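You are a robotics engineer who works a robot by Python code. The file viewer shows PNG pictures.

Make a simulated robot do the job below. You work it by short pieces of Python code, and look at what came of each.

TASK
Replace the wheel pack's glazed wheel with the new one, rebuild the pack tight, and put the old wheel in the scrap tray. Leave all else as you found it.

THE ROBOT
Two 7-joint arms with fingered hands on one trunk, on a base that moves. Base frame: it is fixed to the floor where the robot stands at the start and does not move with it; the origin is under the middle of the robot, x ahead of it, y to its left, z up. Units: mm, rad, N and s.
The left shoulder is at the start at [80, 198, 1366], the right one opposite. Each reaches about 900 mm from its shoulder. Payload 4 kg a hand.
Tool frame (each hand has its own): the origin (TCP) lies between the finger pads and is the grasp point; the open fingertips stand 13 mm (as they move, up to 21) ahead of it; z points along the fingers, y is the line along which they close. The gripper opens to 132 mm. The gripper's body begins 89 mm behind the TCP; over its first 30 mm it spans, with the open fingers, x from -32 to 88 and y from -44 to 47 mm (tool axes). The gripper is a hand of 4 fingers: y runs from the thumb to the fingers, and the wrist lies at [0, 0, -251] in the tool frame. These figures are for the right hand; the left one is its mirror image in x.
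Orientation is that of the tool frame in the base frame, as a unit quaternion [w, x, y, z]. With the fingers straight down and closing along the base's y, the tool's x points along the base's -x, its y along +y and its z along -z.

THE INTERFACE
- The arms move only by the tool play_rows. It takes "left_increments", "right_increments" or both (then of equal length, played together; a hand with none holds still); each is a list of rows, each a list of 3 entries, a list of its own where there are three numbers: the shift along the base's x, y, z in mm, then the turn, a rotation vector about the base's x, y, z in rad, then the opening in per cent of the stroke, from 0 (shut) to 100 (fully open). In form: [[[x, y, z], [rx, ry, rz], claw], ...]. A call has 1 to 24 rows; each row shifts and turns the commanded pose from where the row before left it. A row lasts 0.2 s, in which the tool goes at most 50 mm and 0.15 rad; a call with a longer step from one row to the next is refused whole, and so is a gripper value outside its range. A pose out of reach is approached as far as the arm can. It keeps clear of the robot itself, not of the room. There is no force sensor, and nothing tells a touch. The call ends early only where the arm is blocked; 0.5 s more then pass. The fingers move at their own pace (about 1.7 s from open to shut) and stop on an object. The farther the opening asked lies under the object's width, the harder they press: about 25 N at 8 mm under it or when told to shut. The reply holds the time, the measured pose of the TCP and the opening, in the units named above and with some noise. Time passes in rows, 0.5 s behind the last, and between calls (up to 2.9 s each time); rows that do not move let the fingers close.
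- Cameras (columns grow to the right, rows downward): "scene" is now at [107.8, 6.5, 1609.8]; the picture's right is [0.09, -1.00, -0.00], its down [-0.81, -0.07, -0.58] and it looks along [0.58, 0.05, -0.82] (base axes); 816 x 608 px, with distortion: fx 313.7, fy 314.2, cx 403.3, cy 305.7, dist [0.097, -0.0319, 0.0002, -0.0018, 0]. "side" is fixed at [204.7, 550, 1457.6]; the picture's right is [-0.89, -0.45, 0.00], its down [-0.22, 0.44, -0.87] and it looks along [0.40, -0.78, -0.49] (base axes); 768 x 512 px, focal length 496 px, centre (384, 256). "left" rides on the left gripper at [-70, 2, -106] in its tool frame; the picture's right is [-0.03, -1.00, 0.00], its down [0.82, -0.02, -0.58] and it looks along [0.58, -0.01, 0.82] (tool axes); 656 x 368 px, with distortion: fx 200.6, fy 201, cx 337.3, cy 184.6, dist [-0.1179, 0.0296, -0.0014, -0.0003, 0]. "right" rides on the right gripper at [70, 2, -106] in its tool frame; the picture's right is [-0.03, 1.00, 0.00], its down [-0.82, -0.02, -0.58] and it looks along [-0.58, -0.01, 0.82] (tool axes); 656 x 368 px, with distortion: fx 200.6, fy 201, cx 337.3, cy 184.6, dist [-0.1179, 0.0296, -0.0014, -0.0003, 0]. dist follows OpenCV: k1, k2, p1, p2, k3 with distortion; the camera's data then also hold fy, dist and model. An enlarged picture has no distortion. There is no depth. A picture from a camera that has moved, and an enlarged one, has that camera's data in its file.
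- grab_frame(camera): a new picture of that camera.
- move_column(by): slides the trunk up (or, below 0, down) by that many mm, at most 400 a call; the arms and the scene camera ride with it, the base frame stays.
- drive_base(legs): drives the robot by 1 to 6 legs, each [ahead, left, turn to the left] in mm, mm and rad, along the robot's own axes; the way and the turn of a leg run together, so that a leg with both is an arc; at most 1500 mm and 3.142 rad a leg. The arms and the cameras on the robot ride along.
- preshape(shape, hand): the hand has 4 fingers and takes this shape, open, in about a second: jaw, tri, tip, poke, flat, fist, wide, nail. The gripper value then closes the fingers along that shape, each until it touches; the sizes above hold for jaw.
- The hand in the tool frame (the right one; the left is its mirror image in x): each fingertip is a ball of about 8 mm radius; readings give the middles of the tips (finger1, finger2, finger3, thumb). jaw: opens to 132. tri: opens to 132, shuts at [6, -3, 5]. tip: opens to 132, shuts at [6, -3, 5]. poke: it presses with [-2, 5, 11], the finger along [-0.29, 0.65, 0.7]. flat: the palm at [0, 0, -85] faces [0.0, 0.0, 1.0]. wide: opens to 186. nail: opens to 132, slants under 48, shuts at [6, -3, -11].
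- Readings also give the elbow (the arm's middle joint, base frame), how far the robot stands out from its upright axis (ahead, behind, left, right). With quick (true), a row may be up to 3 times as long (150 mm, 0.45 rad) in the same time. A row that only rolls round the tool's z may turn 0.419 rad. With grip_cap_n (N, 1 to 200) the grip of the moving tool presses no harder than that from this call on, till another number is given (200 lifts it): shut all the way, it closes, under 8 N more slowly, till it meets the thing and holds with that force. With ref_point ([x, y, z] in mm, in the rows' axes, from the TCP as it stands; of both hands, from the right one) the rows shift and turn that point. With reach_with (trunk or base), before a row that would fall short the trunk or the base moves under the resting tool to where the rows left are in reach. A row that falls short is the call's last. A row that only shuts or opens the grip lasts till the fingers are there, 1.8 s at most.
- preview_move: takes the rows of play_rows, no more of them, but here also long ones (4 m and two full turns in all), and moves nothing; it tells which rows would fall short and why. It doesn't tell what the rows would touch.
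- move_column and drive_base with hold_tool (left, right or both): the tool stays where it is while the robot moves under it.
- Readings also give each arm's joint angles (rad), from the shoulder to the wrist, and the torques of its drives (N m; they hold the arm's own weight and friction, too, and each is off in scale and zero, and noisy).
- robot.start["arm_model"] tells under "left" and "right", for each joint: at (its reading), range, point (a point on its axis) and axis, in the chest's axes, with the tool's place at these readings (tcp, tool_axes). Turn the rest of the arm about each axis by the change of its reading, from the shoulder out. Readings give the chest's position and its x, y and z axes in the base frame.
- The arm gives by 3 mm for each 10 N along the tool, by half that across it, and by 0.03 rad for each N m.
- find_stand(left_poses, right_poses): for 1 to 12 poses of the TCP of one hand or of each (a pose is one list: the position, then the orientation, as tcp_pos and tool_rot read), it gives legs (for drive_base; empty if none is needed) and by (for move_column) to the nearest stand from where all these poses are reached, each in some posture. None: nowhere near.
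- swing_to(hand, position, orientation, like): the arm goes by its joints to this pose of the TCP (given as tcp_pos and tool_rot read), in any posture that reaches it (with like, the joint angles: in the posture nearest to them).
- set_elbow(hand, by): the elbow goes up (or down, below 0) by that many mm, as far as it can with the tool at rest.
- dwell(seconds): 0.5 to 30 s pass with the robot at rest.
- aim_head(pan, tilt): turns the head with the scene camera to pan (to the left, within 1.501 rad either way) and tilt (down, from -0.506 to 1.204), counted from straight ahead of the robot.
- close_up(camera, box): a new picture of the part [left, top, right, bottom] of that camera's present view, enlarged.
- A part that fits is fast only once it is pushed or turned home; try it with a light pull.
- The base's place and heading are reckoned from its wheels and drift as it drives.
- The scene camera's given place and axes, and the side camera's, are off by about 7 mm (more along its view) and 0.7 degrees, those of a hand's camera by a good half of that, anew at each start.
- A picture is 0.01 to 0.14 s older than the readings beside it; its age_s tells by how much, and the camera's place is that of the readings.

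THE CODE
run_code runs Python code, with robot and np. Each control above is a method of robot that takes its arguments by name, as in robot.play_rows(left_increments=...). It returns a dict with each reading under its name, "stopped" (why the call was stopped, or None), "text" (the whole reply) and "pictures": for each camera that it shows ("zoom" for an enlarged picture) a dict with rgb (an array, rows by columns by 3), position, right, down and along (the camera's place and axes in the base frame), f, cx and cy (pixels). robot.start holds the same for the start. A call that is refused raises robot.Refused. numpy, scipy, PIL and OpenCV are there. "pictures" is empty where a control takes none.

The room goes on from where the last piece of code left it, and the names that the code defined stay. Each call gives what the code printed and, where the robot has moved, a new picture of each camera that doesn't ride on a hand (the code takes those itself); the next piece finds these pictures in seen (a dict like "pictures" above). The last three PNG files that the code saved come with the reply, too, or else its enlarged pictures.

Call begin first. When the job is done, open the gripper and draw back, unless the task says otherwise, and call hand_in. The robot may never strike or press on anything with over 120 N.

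Request:
begin()

```text
The code runs in /workdir/runs/start0.
time_s: 0.0
left_tcp_pos: [308.9, 74.1, 987.5]
left_tool_rot: [0.0, 0.0, 1.0, 0.0]
left_grip_width: 131.7
left_shape: jaw
left_fingertips: [[-18.0, 73.9, 5.4], [17.5, 74.8, 5.1], [17.8, -73.9, 4.4], [-18.6, -74.0, 4.7]]
left_joint angles: [-0.496, -0.998, 1.475, 1.531, 2.004, 2.688, -2.213]
left_joint torques: [1.0, 2.64, 8.38, 4.97, 0.22, -0.04, 0.1]
left_elbow: [51.8, 211.7, 1141.8]
right_tcp_pos: [337.7, -191.2, 987.0]
right_tool_rot: [0.0, 0.0, 1.0, 0.0]
right_grip_width: 131.8
right_shape: jaw
right_fingertips: [[17.2, 74.1, 4.5], [-17.9, 74.1, 4.7], [-18.0, -74.2, 5.1], [18.1, -74.0, 5.1]]
right_joint angles: [-0.024, -0.984, 1.442, 1.566, 1.967, 2.728, 0.421]
right_joint torques: [0.78, 3.49, 7.91, 7.48, 0.04, -0.02, 0.02]
right_elbow: [47.8, -197.9, 1135.4]
trunk travel left (down, up): [-775.0, 65.0]
robot x, y, heading: [-1.9, -1.2, -0.002]
stands out: [404.0, 275.0, 342.0, 275.0]
chest position: [1.2, -0.5, 1365.0]
chest axes: [[1.0, 0.0, -0.0006], [0.0, 1.0, 0.0001], [0.0006, -0.0001, 1.0]]
head pan, tilt: [0.086, 0.955]
at 0 s; pictures: scene, side
```

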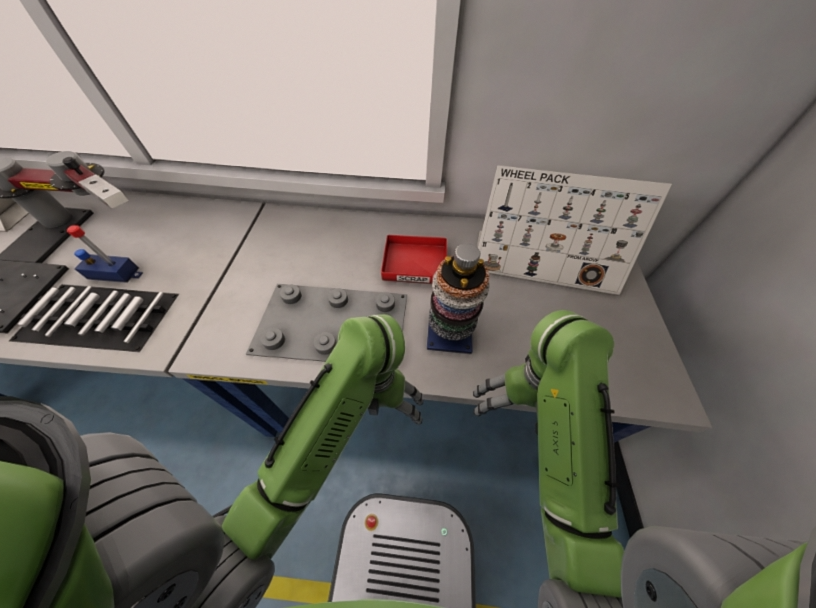

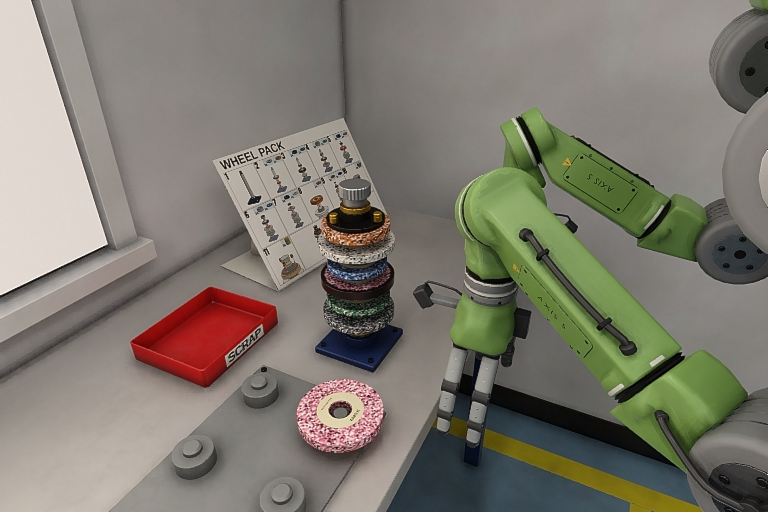

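```python
from PIL import Image
def sv(p,name):
    Image.fromarray(p['rgb']).save(name)
r=robot.close_up(camera='scene',box=[470,155,680,305]); sv(r['pictures']['zoom'],'a.png'); print(r['text'])
r=robot.close_up(camera='side',box=[270,160,450,390]); sv(r['pictures']['zoom'],'b.png')
r=robot.close_up(camera='scene',box=[390,230,530,370]); sv(r['pictures']['zoom'],'c.png')
print(robot.start.keys())
print(robot.start['arm_model'])
```

```text
4.11 times; it has an f, cx and cy of its own
dict_keys(['stopped', 'text', 'time_s', 'left_tcp_pos', 'left_tool_rot', 'left_grip_width', 'left_shape', 'left_fingertips', 'left_joint angles', 'left_joint torques', 'left_elbow', 'right_tcp_pos', 'right_tool_rot', 'right_grip_width', 'right_shape', 'right_fingertips', 'right_joint angles', 'right_joint torques', 'right_elbow', 'trunk travel left (down, up)', 'robot x, y, heading', 'stands out', 'chest position', 'chest axes', 'head pan, tilt', 'pictures', 'arm_model'])
{'left': {'at': [-0.49637, -0.99763, 1.47568, 1.53065, 2.00329, 2.68763, -2.21273], 'range': [[-1.8675, 1.8675], [-1.15192, 2.16421], [-0.45379, 1.65806], [0.03491, 2.56563], [-2.86234, 2.86234], [-2.86234, 2.86234], [-3.00197, 3.00197]], 'point': [[79.1, 197.7, 100.2], [79.2, 197.7, 0.2], [-44.8, 264.9, -91.0], [51.3, 212.8, -223.5], [142.5, 163.5, -214.7], [307.7, 74.0, -126.6], [307.7, 74.0, -196.6]], 'axis': [[-0.0006, 0.0001, 1.0], [-0.4762, -0.8793, -0.0002], [-0.4762, -0.8793, -0.0002], [-0.4762, -0.8793, -0.0002], [-0.7962, 0.4312, -0.4244], [-0.5189, 0.6937, 0.4996], [-0.0008, 0.0002, 1.0]], 'slides': [False, False, False, False, False, False, False], 'tcp': [307.9, 73.9, -377.9], 'tool_axes': [[-1.0, -0.0001, -0.0008], [-0.0001, 1.0, -0.0002], [0.0008, -0.0002, -1.0]]}, 'right': {'at': [-0.02356, -0.98402, 1.44199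, 1.56469, 1.96751, 2.72865, 0.42028], 'range': [[-1.8675, 1.8675], [-1.15192, 2.16421], [-0.45379, 1.65806], [0.03491, 2.56563], [-2.86234, 2.86234], [-2.86234, 2.86234], [-3.00197, 3.00197]], 'point': [[79.1, -197.4, 100.3], [79.2, -197.4, 0.2], [-60.6, -200.7, -92.9], [46.1, -198.2, -227.5], [149.6, -195.7, -217.2], [336.2, -191.3, -126.5], [336.2, -191.3, -196.5]], 'axis': [[0.0006, -0.0001, -1.0], [0.0236, -0.9997, 0.0001], [0.0236, -0.9997, 0.0001], [0.0236, -0.9997, 0.0001], [0.8991, 0.0213, 0.4373], [0.7909, 0.3533, -0.4996], [0.0007, 0.0, -1.0]], 'slides': [False, False, False, False, False, False, False], 'tcp': [336.3, -191.3, -377.8], 'tool_axes': [[-1.0, 0.0, -0.0007], [0.0, 1.0, 0.0], [0.0007, 0.0, -1.0]]}}
at 0 s; pictures: a.png, b.png, c.png
```

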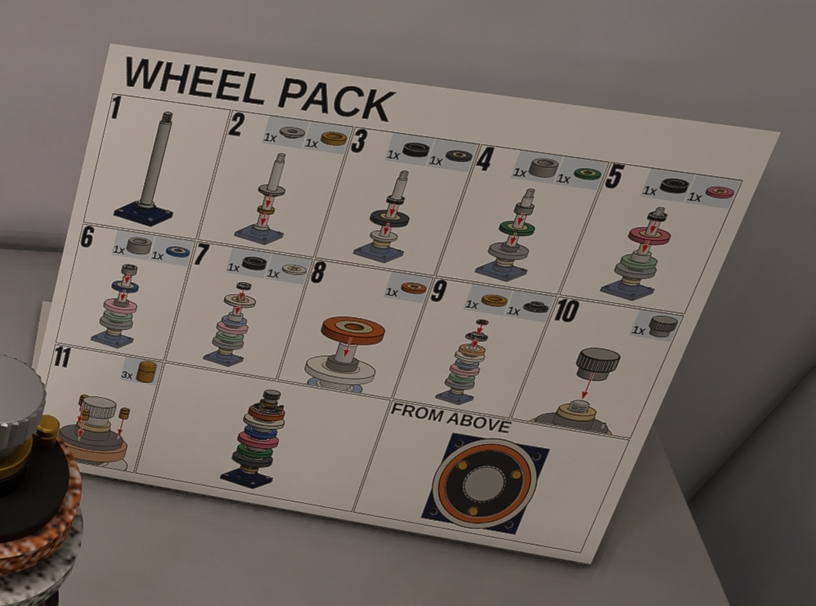

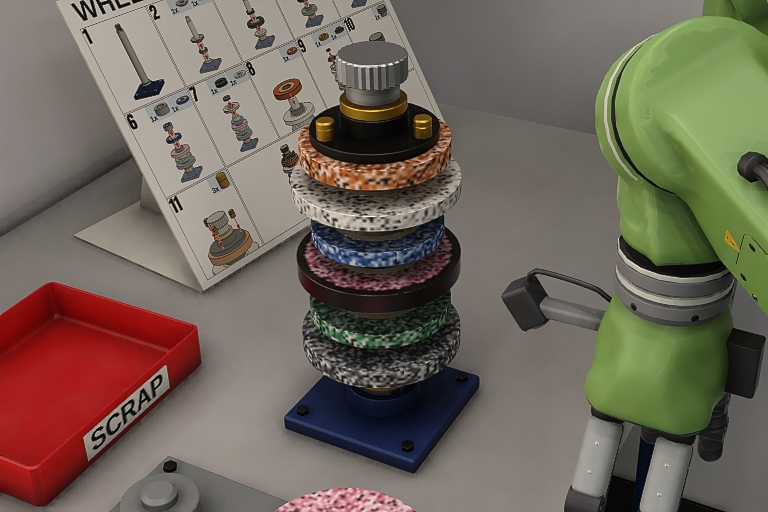

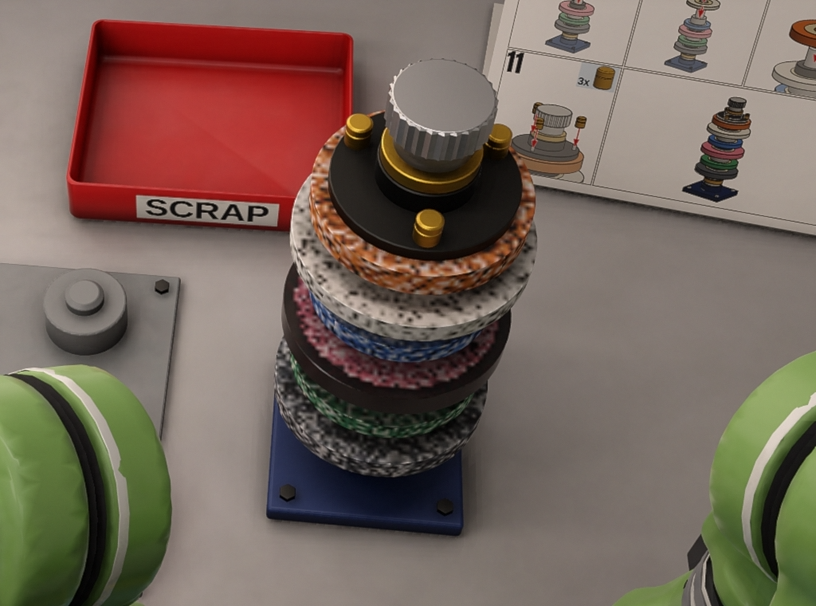

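```python
r=robot.close_up(camera='scene',box=[490,170,590,245]); sv(r['pictures']['zoom'],'a.png'); print(r['text'])
r=robot.close_up(camera='scene',box=[570,180,670,255]); sv(r['pictures']['zoom'],'b.png')
r=robot.close_up(camera='scene',box=[480,215,620,300]); sv(r['pictures']['zoom'],'c.png')
```

```text
8.21 times; it has an f, cx and cy of its own
at 0 s; pictures: a.png, b.png, c.png
```

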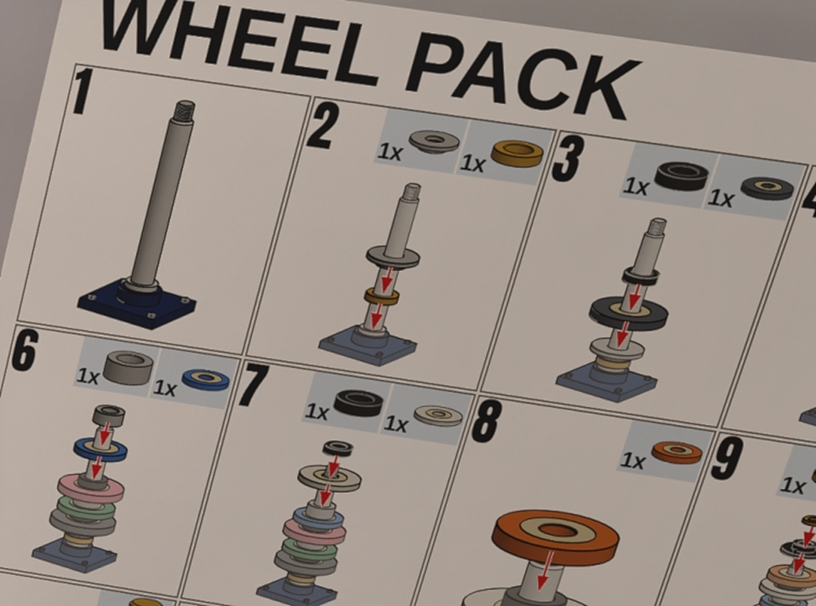

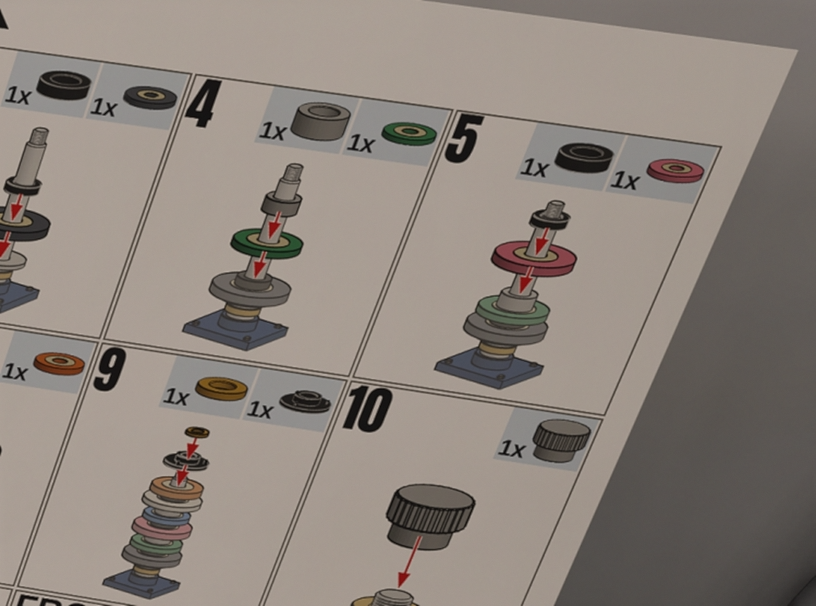

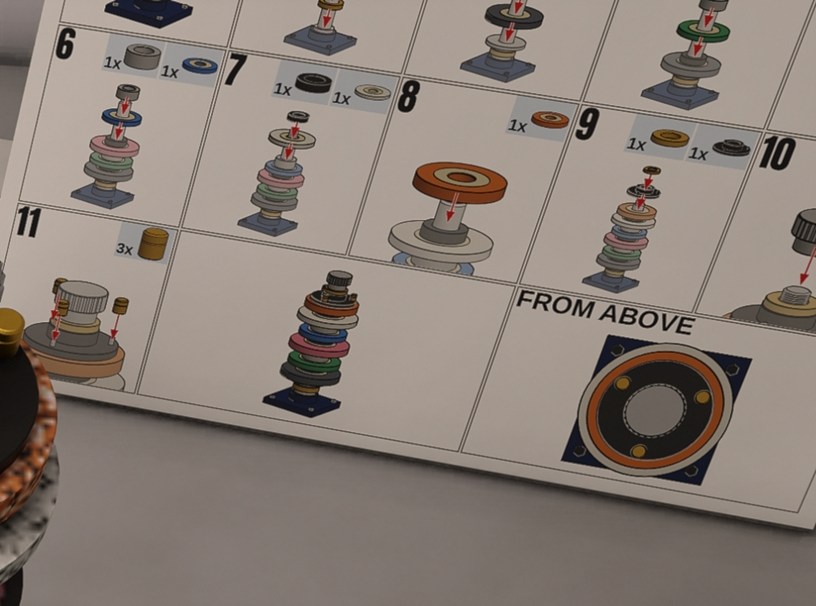

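```python
import cv2
from scipy.spatial.transform import Rotation as Rot
np.set_printoptions(precision=2,suppress=True,linewidth=160)
def ray(p,u,v):
    fx=p['f']; fy=p.get('fy',fx) or fx
    d=p.get('dist',None)
    if d is not None and np.any(d):
        K=np.array([[fx,0,p['cx']],[0,fy,p['cy']],[0,0,1.]])
        x,y=cv2.undistortPointsIter(np.array([[[u,v]]],float),K,np.array(d,float),None,None,(3,100,1e-9))[0,0]
    else:
        x,y=(u-p['cx'])/fx,(v-p['cy'])/fy
    dd=x*np.array(p['right'])+y*np.array(p['down'])+np.array(p['along'])
    return np.array(p['position'],float),dd/np.linalg.norm(dd)
def proj(p,X):
    X=np.atleast_2d(np.array(X,float))-np.array(p['position'])
    c=np.stack([X@np.array(p['right']),X@np.array(p['down']),X@np.array(p['along'])],1)
    fx=p['f']; fy=p.get('fy',fx) or fx
    x=c[:,0]/c[:,2]; y=c[:,1]/c[:,2]
    d=p.get('dist',None)
    if d is not None and np.any(d):
        k1,k2,p1,p2,k3=d; r2=x*x+y*y; k=1+k1*r2+k2*r2**2+k3*r2**3
        x,y=x*k+2*p1*x*y+p2*(r2+2*x*x), y*k+p1*(r2+2*y*y)+2*p2*x*y
    return np.stack([fx*x+p['cx'],fy*y+p['cy']],1)
def tri(*obs):
    A=np.zeros((3,3));b=np.zeros(3);R=[]
    for p,u,v in obs:
        o,d=ray(p,u,v);M=np.eye(3)-np.outer(d,d);A+=M;b+=M@o;R.append((o,M))
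    X=np.linalg.solve(A,b)
    return X,[round(float(np.linalg.norm(M@(X-o))),1) for o,M in R]
def onz(p,u,v,z):
    o,d=ray(p,u,v);return o+d*(z-o[2])/d[2]
def zoom(cam,box,name=None):
    p=robot.close_up(camera=cam,box=[int(b) for b in box])['pictures']['zoom']
    if name: sv(p,name)
    return p
def grab(cam,name=None):
    p=robot.grab_frame(camera=cam)['pictures'][cam]
    if name: sv(p,name)
    return p
zs=zoom('side',[270,160,450,390]); zc=zoom('scene',[390,230,530,370])
for k,v in zc.items():
    if k!='rgb': print(k,v)
for k,v in robot.start['pictures']['scene'].items():
    if k!='rgb': print(k,v)
print('nut top',tri((zs,372,55),(zc,442,96)))
print('bolt near-left',tri((zs,408,445),(zc,287,492)))
print('bolt near-right',tri((zs,461,376),(zc,445,506)))
print('board bolt',tri((zs,170,465),(zc,162,286)))
print('peg top',tri((zs,158,489),(zc,84,293)))
print('pin left',tri((zs,325,122),(zc,358,124)))
print('pin near',tri((zs,423,120),(zc,428,221)))
grab('left','a.png');grab('right','b.png')
```

```text
position [ 107.8    6.5 1609.8]
right [ 0.09 -1.   -0.  ]
down [-0.81 -0.07 -0.58]
along [ 0.58  0.05 -0.82]
f 1366.0
cx 164.3
cy 327.2
age_s 0.048
position [ 107.8    6.5 1609.8]
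right [ 0.09 -1.   -0.  ]
down [-0.81 -0.07 -0.58]
along [ 0.58  0.05 -0.82]
f 313.7
cx 403.3
cy 305.7
fy 314.2
dist [ 0.1  -0.03  0.   -0.    0.  ]
model radial
age_s 0.048
nut top (array([ 570.43,  -80.47, 1167.91]), [9.3, 9.3])
bolt near-left (array([521.58, -33.85, 869.96]), [7.5, 7.5])
bolt near-right (array([ 521.13, -130.18,  870.64]), [8.7, 8.7])
board bolt (array([684.43,  57.88, 855.52]), [8.1, 8.1])
peg top (array([651.19, 107.  , 886.03]), [8.0, 8.0])
pin left (array([ 590.53,  -47.01, 1125.86]), [9.4, 9.4])
pin near (array([ 529.67,  -79.6 , 1127.3 ]), [9.1, 9.1])
at 0 s; pictures: a.png, b.png
```

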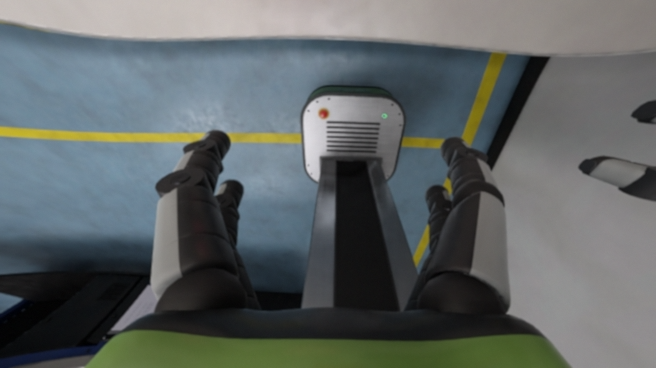

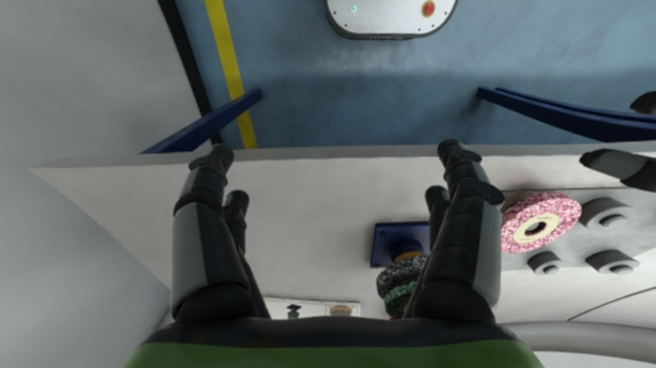

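```python
import time
np.set_printoptions(precision=4)
print(zc['right'],zc['down'],zc['along'])
np.set_printoptions(precision=2)
def q2R(q): return Rot.from_quat([q[1],q[2],q[3],q[0]]).as_matrix()
def R2q(R):
    q=Rot.from_matrix(R).as_quat(); return [float(q[3]),float(q[0]),float(q[1]),float(q[2])]
def rv(v): return Rot.from_rotvec(np.array(v,float)).as_matrix()
AM=robot.start['arm_model']
def fk(hand,q,chest=np.array([1.2,-0.5,1365.]),allpts=False):
    m=AM[hand];R=np.eye(3);t=np.zeros(3);pts=[]
    for i in range(7):
        a=np.array(m['axis'][i]);a=a/np.linalg.norm(a);p=np.array(m['point'][i])
        pts.append(R@p+t+chest)
        Ri=rv(a*(q[i]-m['at'][i]))
        t=t+R@(p-Ri@p);R=R@Ri
    P=R@np.array(m['tcp'])+t+chest;RR=R@np.array(m['tool_axes']).T
    return (P,RR,pts) if allpts else (P,RR)
from scipy.optimize import least_squares
def ik(hand,P,R,q0,chest=np.array([1.2,-0.5,1365.])):
    rg=np.array(AM[hand]['range']);q0=np.clip(q0,rg[:,0]+.021,rg[:,1]-.021)
    def f(q):
        p,r=fk(hand,q,chest);return np.r_[p-P,300*Rot.from_matrix(r@R.T).as_rotvec(),0.3*(q-q0)]
    s=least_squares(f,q0,bounds=(rg[:,0]+.02,rg[:,1]-.02))
    return s.x,np.linalg.norm(s.fun[:6])
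for i in range(4):
    r=robot.dwell(seconds=0.5)
    print(r['right_tcp_pos'],r['right_tool_rot'],r['right_joint angles'],r['right_joint torques'],r['chest position'],r['robot x, y, heading'])
print(r['text'])
zoom('side',[400,260,560,460],'a.png')
zoom('side',[280,360,400,470],'b.png')
zoom('side',[305,165,405,265],'c.png')
```

```text
[ 0.0859 -0.9963 -0.0002] [-0.8132 -0.07   -0.5778] [ 0.5756  0.0498 -0.8162]
[337.4, -191.6, 986.8] [-0.001, 0.0, 1.0, 0.0] [-0.023, -0.984, 1.442, 1.566, 1.969, 2.728, 0.419] [0.55, 3.3, 8.15, 7.59, -0.05, 0.01, -0.01] [1.3, -0.5, 1365.0] [-1.9, -1.2, -0.002]
[337.4, -191.5, 986.8] [-0.001, 0.0, 1.0, 0.0] [-0.023, -0.984, 1.442, 1.566, 1.969, 2.728, 0.419] [0.86, 3.3, 8.26, 7.46, -0.02, -0.01, 0.01] [1.2, -0.5, 1365.0] [-1.9, -1.2, -0.002]
[337.4, -191.5, 986.8] [-0.001, 0.0, 1.0, 0.0] [-0.023, -0.984, 1.442, 1.566, 1.969, 2.728, 0.419] [0.71, 3.36, 8.01, 7.58, 0.0, 0.03, -0.04] [1.2, -0.5, 1365.0] [-1.9, -1.2, -0.002]
[337.4, -191.5, 986.8] [-0.001, 0.0, 1.0, 0.0] [-0.023, -0.984, 1.442, 1.566, 1.969, 2.728, 0.419] [0.64, 3.42, 7.93, 7.72, 0.04, 0.01, 0.0] [1.2, -0.5, 1365.0] [-1.9, -1.2, -0.002]
time_s: 2.0
left_tcp_pos: [308.6, 73.8, 987.4]
left_tool_rot: [-0.001, 0.0, 1.0, 0.0]
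left_grip_width: 131.7
left_shape: jaw
left_fingertips: [[-18.0, 73.9, 5.4], [17.5, 74.8, 5.1], [17.8, -73.9, 4.4], [-18.6, -74.0, 4.7]]
left_joint angles: [-0.497, -0.998, 1.475, 1.531, 2.004, 2.688, -2.211]
left_joint torques: [0.96, 2.49, 8.4, 5.04, 0.25, -0.05, 0.1]
left_elbow: [51.8, 211.7, 1141.8]
right_tcp_pos: [337.4, -191.5, 986.8]
right_tool_rot: [-0.001, 0.0, 1.0, 0.0]
right_grip_width: 131.8
right_shape: jaw
right_fingertips: [[17.2, 74.1, 4.5], [-17.9, 74.1, 4.7], [-18.0, -74.2, 5.1], [18.1, -74.0, 5.1]]
right_joint angles: [-0.023, -0.984, 1.442, 1.566, 1.969, 2.728, 0.419]
right_joint torques: [0.64, 3.42, 7.93, 7.72, 0.04, 0.01, 0.0]
right_elbow: [43.9, -197.9, 1135.7]
trunk travel left (down, up): [-775.0, 65.0]
robot x, y, heading: [-1.9, -1.2, -0.002]
stands out: [403.0, 275.0, 342.0, 275.0]
chest position: [1.2, -0.5, 1365.0]
chest axes: [[1.0, 0.0, -0.0006], [0.0, 1.0, 0.0001], [0.0006, -0.0001, 1.0]]
head pan, tilt: [0.086, 0.955]
at 2 s; pictures: scene, side, a.png, b.png, c.png
```

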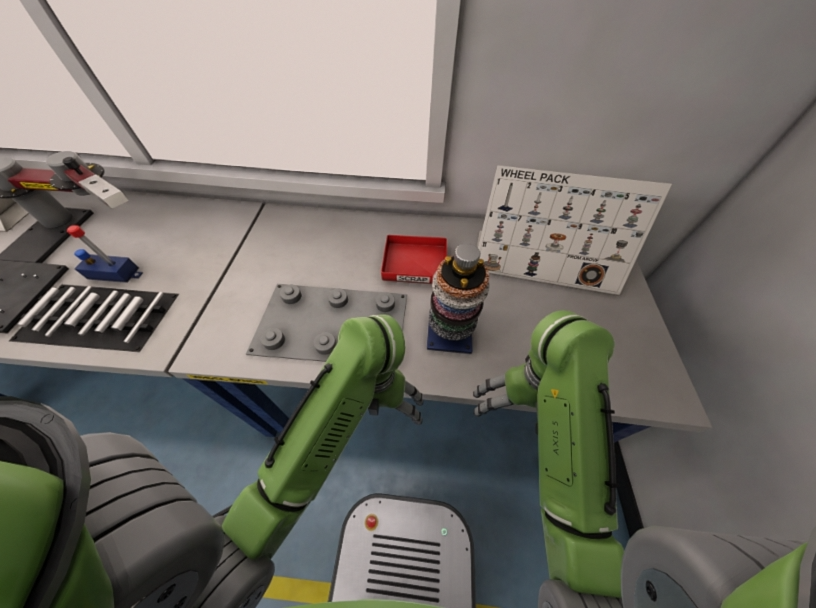

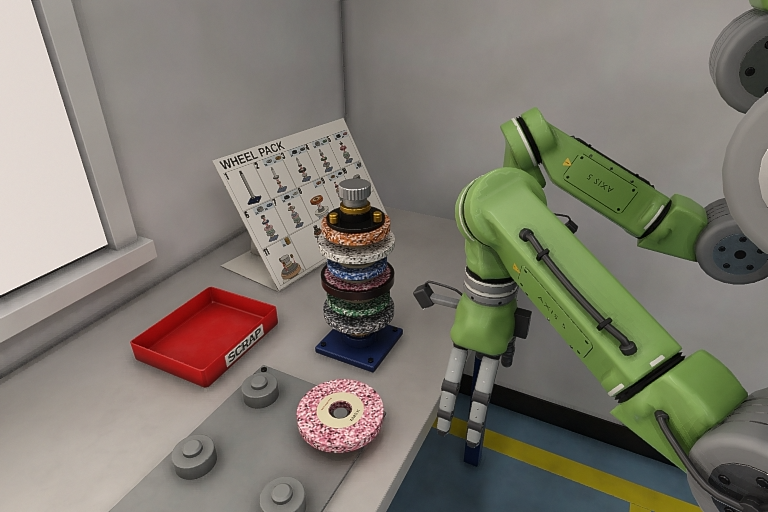

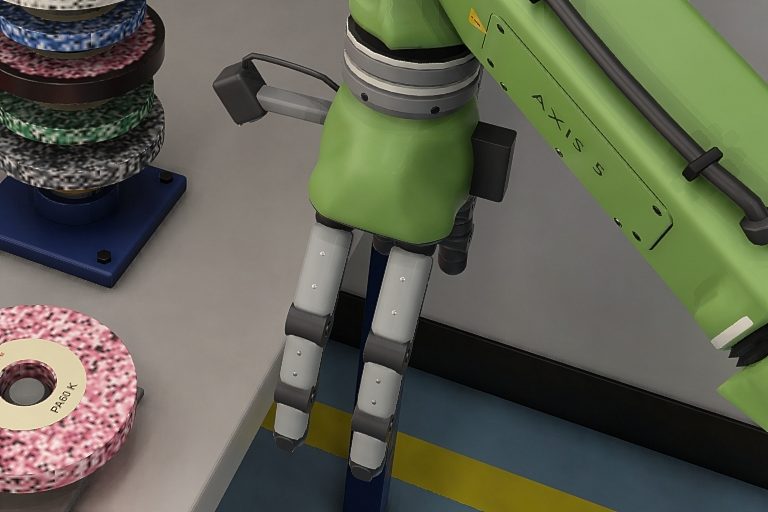

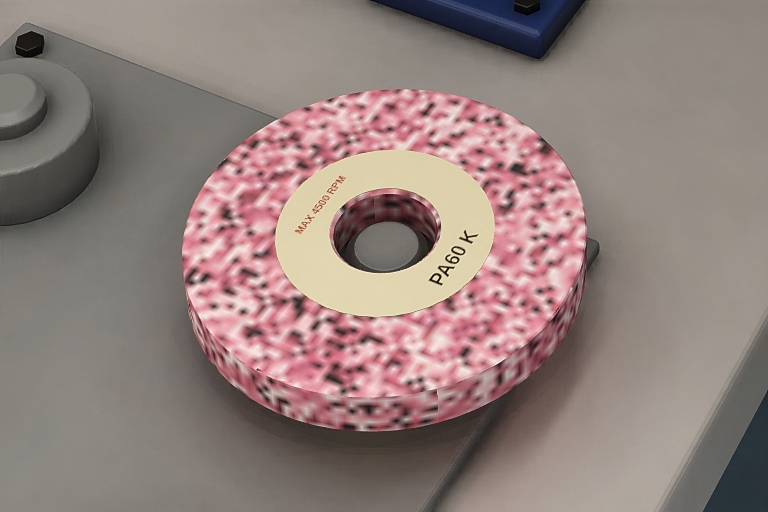

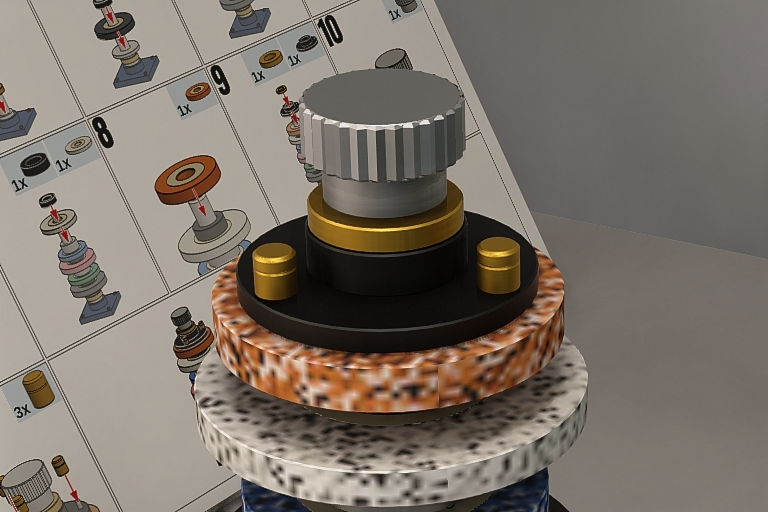

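```python
R0=np.array([[-1,0,0],[0,1,0],[0,0,-1.]])
CMD={'left':[np.array([308.9,74.1,987.5]),R0.copy(),100.],'right':[np.array([337.7,-191.2,987.0]),R0.copy(),100.]}
LAST={'r':robot.start}
def pose(h,r=None):
    r=r or LAST['r']; return np.array(r[h+'_tcp_pos'],float),q2R(r[h+'_tool_rot'])
def st(h,r=None):
    r=r or LAST['r'];P,R=pose(h,r)
    e=Rot.from_matrix(R@CMD[h][1].T).as_rotvec()
    print(h,'t',r['time_s'],'P',P,'dP',P-CMD[h][0],'dR(mrad)',np.round(e*1000),'w',r[h+'_grip_width'],'q',np.array(r[h+'_joint angles']),'stop',r.get('stopped'))
def Rz(a): return rv([0,0,np.radians(a)])
def ori(yaw=0,tilt=0,roll=0):
    # tool points down, leaned by tilt toward heading yaw; roll about tool z
    return Rz(yaw)@rv([0,-np.radians(tilt),0])@R0@Rz(roll)
def mkrows(h,P=None,R=None,g=None,step=30,rstep=0.12,n=None):
    P0,Ra,g0=CMD[h]
    P=P0 if P is None else np.array(P,float);R=Ra if R is None else R;g=g0 if g is None else g
    d=P-P0;w=Rot.from_matrix(R@Ra.T).as_rotvec()
    n=n or max(1,int(np.ceil(np.linalg.norm(d)/step-1e-6)),int(np.ceil(np.linalg.norm(w)/rstep-1e-6)))
    return [[(d/n).tolist(),(w/n).tolist(),float(g)] for i in range(n)]
def play(h,rows,quiet=False,**kw):
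    for i in range(0,len(rows),24):
        ch=rows[i:i+24]
        r=robot.play_rows(**{h+'_increments':ch},**kw);LAST['r']=r
        for a,b,c in ch:
            CMD[h][0]=CMD[h][0]+np.array(a);CMD[h][1]=rv(b)@CMD[h][1];CMD[h][2]=c
        if r['stopped']:
            print('STOPPED',r['stopped']);st(h);P,R=pose(h);CMD[h][0]=P;CMD[h][1]=R
            raise RuntimeError('stopped: '+str(r['stopped']))
    if not quiet: st(h)
    return r
def move(h,P=None,R=None,g=None,step=30,rstep=0.12,n=None,quiet=False,**kw):
    return play(h,mkrows(h,P,R,g,step,rstep,n),quiet,**kw)
def rel(h,d,**kw): return move(h,CMD[h][0]+np.array(d,float),**kw)
def pct(w): return float(np.clip(w/132*100,0,100))
def grip(h,w,**kw): return play(h,[[[0,0,0],[0,0,0],pct(w)]],**kw)
def wait(s=0.5):
    LAST['r']=robot.dwell(seconds=s);return LAST['r']
def prev(h,P=None,R=None):
    rows=mkrows(h,P,R,step=50,rstep=0.15)
    if len(rows)>24: rows=mkrows(h,P,R,n=24)
    return robot.preview_move(**{h+'_increments':rows})['text']
r=robot.move_column(by=60);LAST['r']=r
for h in CMD: CMD[h][0]=CMD[h][0]+[0,0,60]; st(h)
print(r['chest position'])
print(prev('left',[400,260,1120],ori(-70)))
print(prev('left',[400,260,1120],ori(110)))
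```

```text
left t 3.3 P [ 309.6   73.3 1047.7] dP [ 0.7 -0.8  0.2] dR(mrad) [0. 2. 0.] w 131.7 q [-0.5  -1.01  1.5   1.52  2.    2.69 -2.21] stop None
right t 3.3 P [ 337.6 -191.7 1046.7] dP [-0.1 -0.5 -0.3] dR(mrad) [0. 2. 0.] w 131.8 q [-0.02 -1.    1.47  1.55  1.97  2.73  0.42] stop None
[1.3, 0.9, 1421.9]
left hand would fall short: row 4, 5, 6, 7, 8, 9 (row 4: joint 3, 7 at its end (1 is at the shoulder); short by 13.0 mm and 0.07 rad; no clear posture reaches the last pose from here; it does with the base -100.0 mm ahead and 0.0 to the left; it does with the tool turned by [0.244, -0.105, 0.0] rad about the base axes; with reach_with the robot looks for a place from which the rows are in reach)
left fingertips at the last pose, as now bent (base frame): [[475.0, 268.0, 1115.0], [463.0, 302.0, 1115.0], [324.0, 252.0, 1115.0], [336.0, 218.0, 1115.0]]
left hand would fall short: row 8, 9, 10, 11, 12, 13 (row 8: joint 3, 6 at its end (1 is at the shoulder); short by 13.0 mm and 0.105 rad; no clear posture reaches the last pose from here; it does with the base -100.0 mm ahead and 0.0 to the left; it does with the tool turned by [0.244, -0.105, 0.0] rad about the base axes; with reach_with the robot looks for a place from which the rows are in reach)
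left fingertips at the last pose, as now bent (base frame): [[324.0, 251.0, 1115.0], [336.0, 218.0, 1115.0], [475.0, 268.0, 1115.0], [463.0, 302.0, 1115.0]]
at 3 s; pictures: scene, side
```

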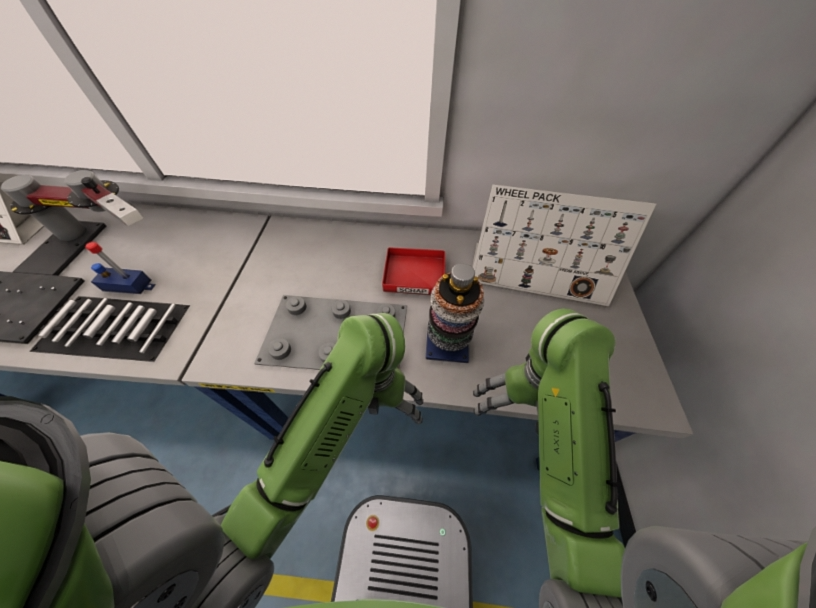

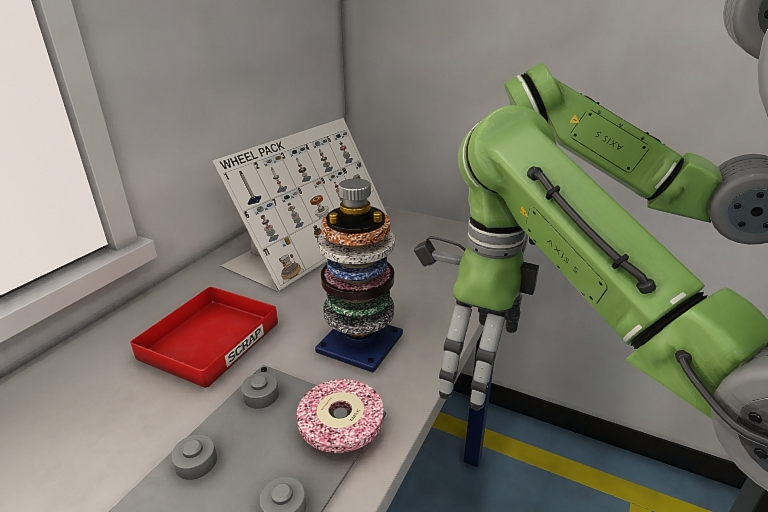

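```python
def chest(): return np.array(LAST['r']['chest position'],float)
rng=np.random.default_rng(0)
def best_ik(h,P,R,ch=None,n=6,q0=None):
    ch=chest() if ch is None else ch
    rg=np.array(AM[h]['range']);out=[]
    for i in range(n):
        s=np.array(LAST['r'][h+'_joint angles'] if q0 is None else q0) if i==0 else rng.uniform(rg[:,0],rg[:,1])
        q,e=ik(h,np.array(P,float),R,s,ch)
        out.append((e,q))
        if e<0.5: break
    out.sort(key=lambda t:t[0]);return out[0]
# planar map: forearm elevation range for wrist at (r,dz)
m=AM['right'];rg=np.array(m['range'])
g2=np.linspace(*rg[1],90);g3=np.linspace(*rg[2],60);g4=np.linspace(*rg[3],70)
p=[np.array(m['point'][i])[[0,2]] for i in (1,2,3,5)]
v=[complex(*(p[i+1]-p[i])) for i in range(3)]
A,B,C=np.meshgrid(g2-m['at'][1],g3-m['at'][2],g4-m['at'][3],indexing='ij')
W=v[0]*np.exp(1j*A)+v[1]*np.exp(1j*(A+B))+v[2]*np.exp(1j*(A+B+C));E=np.degrees(np.angle(np.exp(1j*(A+B+C))*complex(0.8993,0.4373)))
print('lens',[abs(x) for x in v])
print('dz\\r',list(range(200,651,50)))
for dz in range(150,-451,-50):
    row=[]
    for r_ in range(200,651,50):
        k=abs(W-complex(r_,dz))<8
        row.append('%4d..%-4d'%(E[k].min(),E[k].max()) if k.any() else '    --    ')
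    print('%5d'%dz,' '.join(row))
```

```text
lens [167.9632400259057, 171.76160805022758, 307.1791171287527]
dz\r [200, 250, 300, 350, 400, 450, 500, 550, 600, 650]
  150   84..117    76..107    68..97     61..88     51..80     41..72     35..61     31..53     22..40       --    
  100   73..110    67..100    61..92     55..84     49..76     38..67     31..59     27..49     20..38       --    
   50   61..99     57..92     55..84     48..77     42..69     34..63     26..55     23..46     17..36      6..15  
    0   46..84     46..81     44..75     40..69     36..63     28..56     20..48     16..40     11..31      0..13  
  -50   37..70     35..68     35..65     31..61     27..55     21..50     13..42     12..36      7..25     -1..7   
 -100   29..57     25..58     25..54     23..52     19..48     13..42      9..36      6..29      0..19       --    
 -150   21..45     16..45     16..44     14..42     10..39      4..33      3..29      0..21     -5..12       --    
 -200   13..32      8..35      6..35      6..33      2..29     -3..27     -2..21     -6..15    -24..2        --    
 -250    2..22     -2..24     -2..24     -3..23     -7..21     -9..18     -8..12    -12..6     -22..-9       --    
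 -300   -5..12    -12..14    -12..14    -14..14    -16..12    -15..8     -16..4     -34..-4       --         --    
 -350  -18..3     -23..5     -22..5     -24..5     -22..3     -21..0     -24..-6    -31..-20      --         --    
 -400  -35..-6    -35..-4    -33..-4    -30..-4    -27..-6    -29..-10   -43..-20      --         --         --    
 -450  -46..-15   -41..-13   -38..-13   -36..-14   -35..-17   -49..-24      --         --         --         --
at 3 s; pictures: none, as the robot has not moved
```

```python
print(prev('right',[390,-260,1070],ori(40,50)))
print(prev('left',[400,120,1050],ori(-30,35,90)))
print(prev('left',[400,120,1050],ori(-30,35,-90)))
for ro in (0,90,180,270):
    print(ro,best_ik('left',[400,120,1050],ori(-30,35,ro)))
```

```text
right hand would fall short: row 2, 3, 4, 5, 6, 7, 8 (row 2: the arm would meet the robot's body; short by 5.0 mm and 0.052 rad; another posture of the arm reaches the last pose; with reach_with the robot looks for a place from which the rows are in reach)
right fingertips at the last pose, as now bent (base frame): [[335.0, -208.0, 1054.0], [353.0, -194.0, 1081.0], [448.0, -307.0, 1081.0], [431.0, -322.0, 1054.0]]
left hand would fall short: row 10, 11, 12, 13, 14, 15 (row 10: joint 2, 7 at its end (1 is at the shoulder); short by 6.0 mm and 0.122 rad; another posture of the arm reaches the last pose; with reach_with the robot looks for a place from which the rows are in reach)
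left fingertips at the last pose, as now bent (base frame): [[446.0, 73.0, 1089.0], [464.0, 104.0, 1089.0], [359.0, 165.0, 1004.0], [341.0, 134.0, 1004.0]]
every row is in reach
left fingertips at the last pose, as now bent (base frame): [[359.0, 164.0, 1003.0], [341.0, 133.0, 1003.0], [446.0, 72.0, 1088.0], [464.0, 103.0, 1088.0]]
0 (np.float64(0.002645789270459445), array([-0.03, -0.86,  0.86,  2.06,  2.84,  1.82, -2.57]))
90 (np.float64(0.0019159516430210096), array([-0.03, -0.52,  0.36,  2.36,  2.74,  2.02,  2.08]))
180 (np.float64(0.0025206002363764445), array([-0.03, -0.86,  0.86,  2.06,  2.84,  1.82,  0.57]))
270 (np.float64(0.002159585732629327), array([-0.03, -0.86,  0.86,  2.06,  2.84,  1.82, -1.  ]))
at 3 s; pictures: scene, side
```

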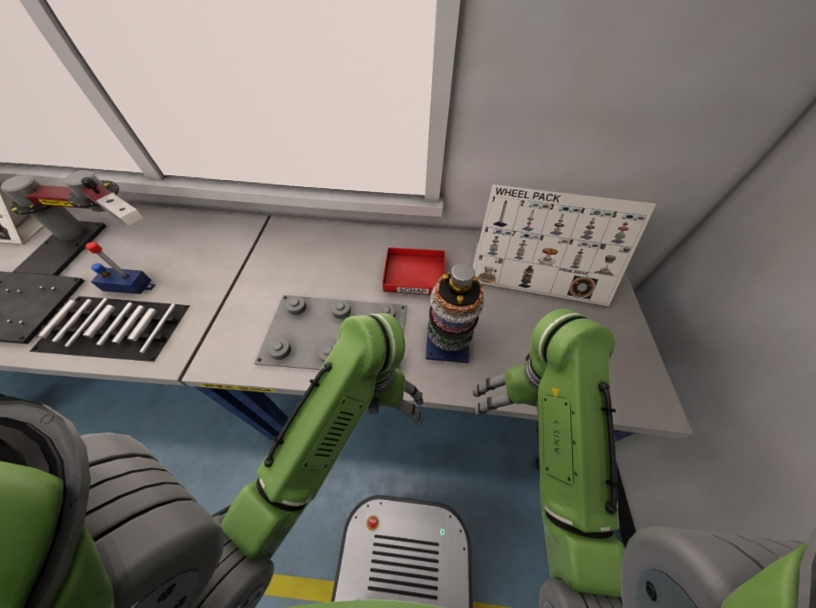

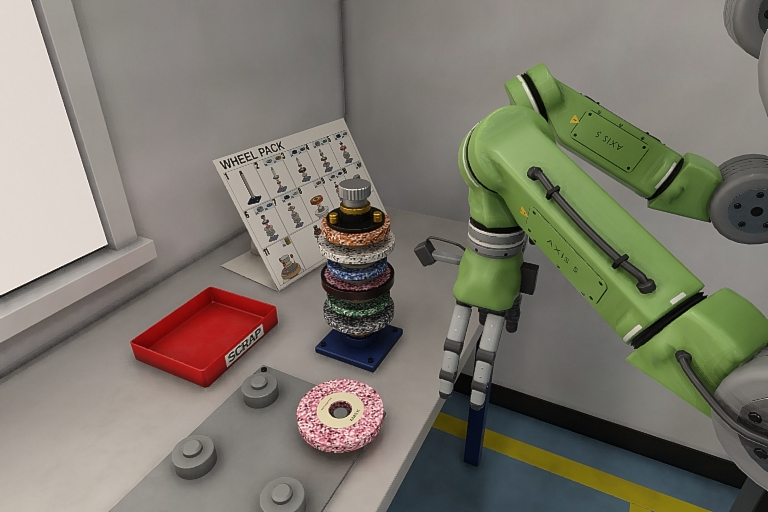

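```python
move('left',[400,140,1050],ori(-30,35,-90))
move('left',[420,120,1070],ori(-30,35,180))
for P,o in (([450,-260,1070],ori(30,45)),([480,-280,1080],ori(45,45)),([440,-260,1050],ori(0,20))):
    print(prev('right',P,o))
grab('left','a.png')
```

```text
left t 5.8 P [ 401.3  140.5 1048.6] dP [ 1.3  0.5 -1.4] dR(mrad) [-5.  5.  1.] w 131.7 q [ 0.08 -0.69  0.63  2.19  2.84  1.97 -1.14] stop None
left t 9.6 P [ 418.6  121.6 1069.4] dP [-1.4  1.6 -0.6] dR(mrad) [1. 5. 1.] w 131.7 q [-0.02 -0.56  0.59  2.21  2.71  2.09  0.48] stop None
right hand would fall short: row 2, 7 (row 2: the arm would meet the robot's body; short by 5.0 mm and 0.035 rad; another posture of the arm reaches the last pose; with reach_with the robot looks for a place from which the rows are in reach)
right fingertips at the last pose, as now bent (base frame): [[404.0, -201.0, 1054.0], [426.0, -188.0, 1080.0], [500.0, -316.0, 1080.0], [478.0, -329.0, 1054.0]]
right hand would fall short: row 2, 8 (row 2: the arm would meet the robot's body; short by 10.0 mm and 0.07 rad; another posture of the arm reaches the last pose; with reach_with the robot looks for a place from which the rows are in reach)
right fingertips at the last pose, as now bent (base frame): [[420.0, -234.0, 1064.0], [438.0, -216.0, 1089.0], [543.0, -321.0, 1089.0], [525.0, -339.0, 1064.0]]
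every row is in reach
right fingertips at the last pose, as now bent (base frame): [[424.0, -186.0, 1040.0], [458.0, -186.0, 1052.0], [458.0, -334.0, 1052.0], [424.0, -334.0, 1040.0]]
at 10 s; pictures: scene, side, a.png
```

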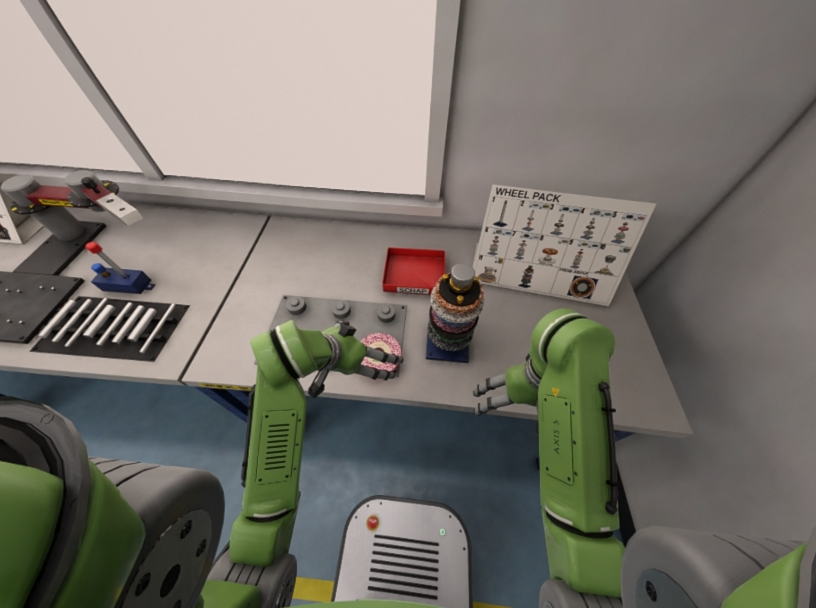

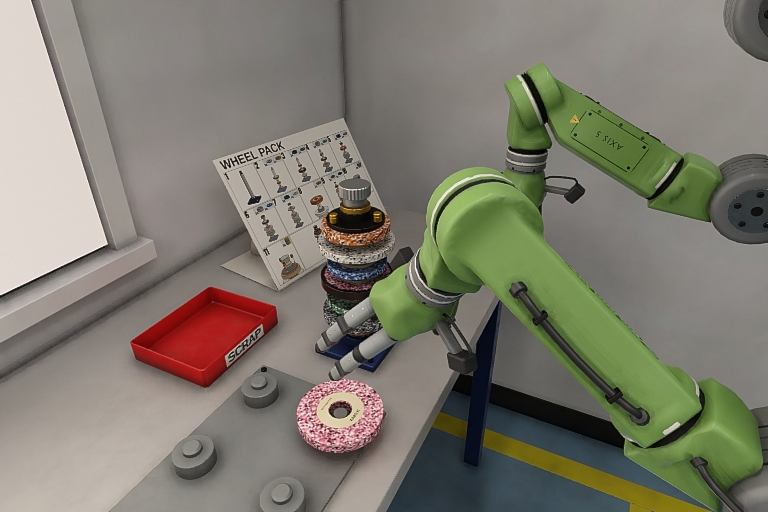

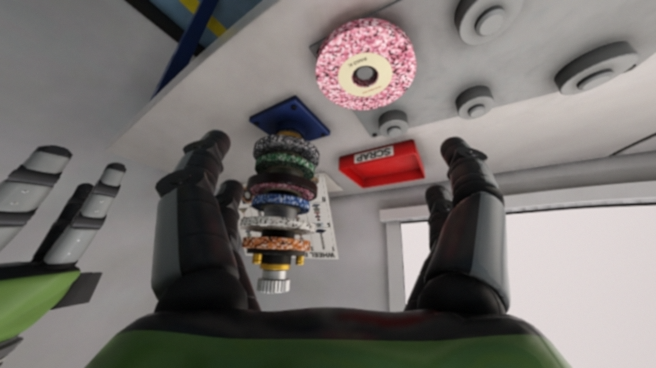

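```python
move('right',[440,-260,1050],ori(0,20))
print(prev('right',[460,-280,1070],ori(50,40)))
move('right',[460,-280,1070],ori(50,40))
wait(0.5);st('right');st('left')
def up(p,name):
    Image.fromarray(p['rgb'][::-1,::-1]).save(name)
pl=grab('left');pr=grab('right','c.png')
def zat(cam,X,half,name=None,p=None,asp=None):
    p=p or grab(cam);H,W=p['rgb'].shape[:2];u,v=proj(p,X)[0];hw=half*W/H
    box=[max(0,u-hw),max(0,v-half),min(W,u+hw),min(H,v+half)]
    return zoom(cam,box,name)
zl1=zat('left',[570,-80,1020],105,'a.png');zr1=zat('right',[570,-80,1020],130,'b.png')
print(zl1['rgb'].shape,zl1['f'],zl1['cx'],zl1['cy'],zl1['along'],pl['along'])
```

```text
right t 12.0 P [ 439.  -260.6 1050.2] dP [-1.  -0.6  0.2] dR(mrad) [ 0. -3. -2.] w 131.8 q [ 0.23 -0.56  0.96  1.8   2.34  2.35  0.51] stop None
every row is in reach
right fingertips at the last pose, as now bent (base frame): [[396.0, -241.0, 1055.0], [414.0, -220.0, 1078.0], [527.0, -315.0, 1078.0], [510.0, -336.0, 1055.0]]
right t 14.5 P [ 459.  -280.2 1071.1] dP [-1.  -0.2  1.1] dR(mrad) [-3. -1. -1.] w 131.8 q [ 0.64 -0.32  0.87  1.58  2.87  2.57 -0.61] stop None
right t 15.0 P [ 458.9 -280.1 1071.1] dP [-1.1 -0.1  1.1] dR(mrad) [-1. -0. -1.] w 131.8 q [ 0.64 -0.32  0.87  1.58  2.87  2.57 -0.61] stop None
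left t 15.0 P [ 417.8  120.6 1070. ] dP [-2.2  0.6  0. ] dR(mrad) [3. 5. 0.] w 131.7 q [-0.03 -0.65  0.74  2.14  2.71  2.07  0.48] stop None
(373, 656, 3) 314.6 433.3 159.8 [ 0.82 -0.46 -0.34] [ 0.82 -0.46 -0.34]
at 15 s; pictures: scene, side, c.png, a.png, b.png
```

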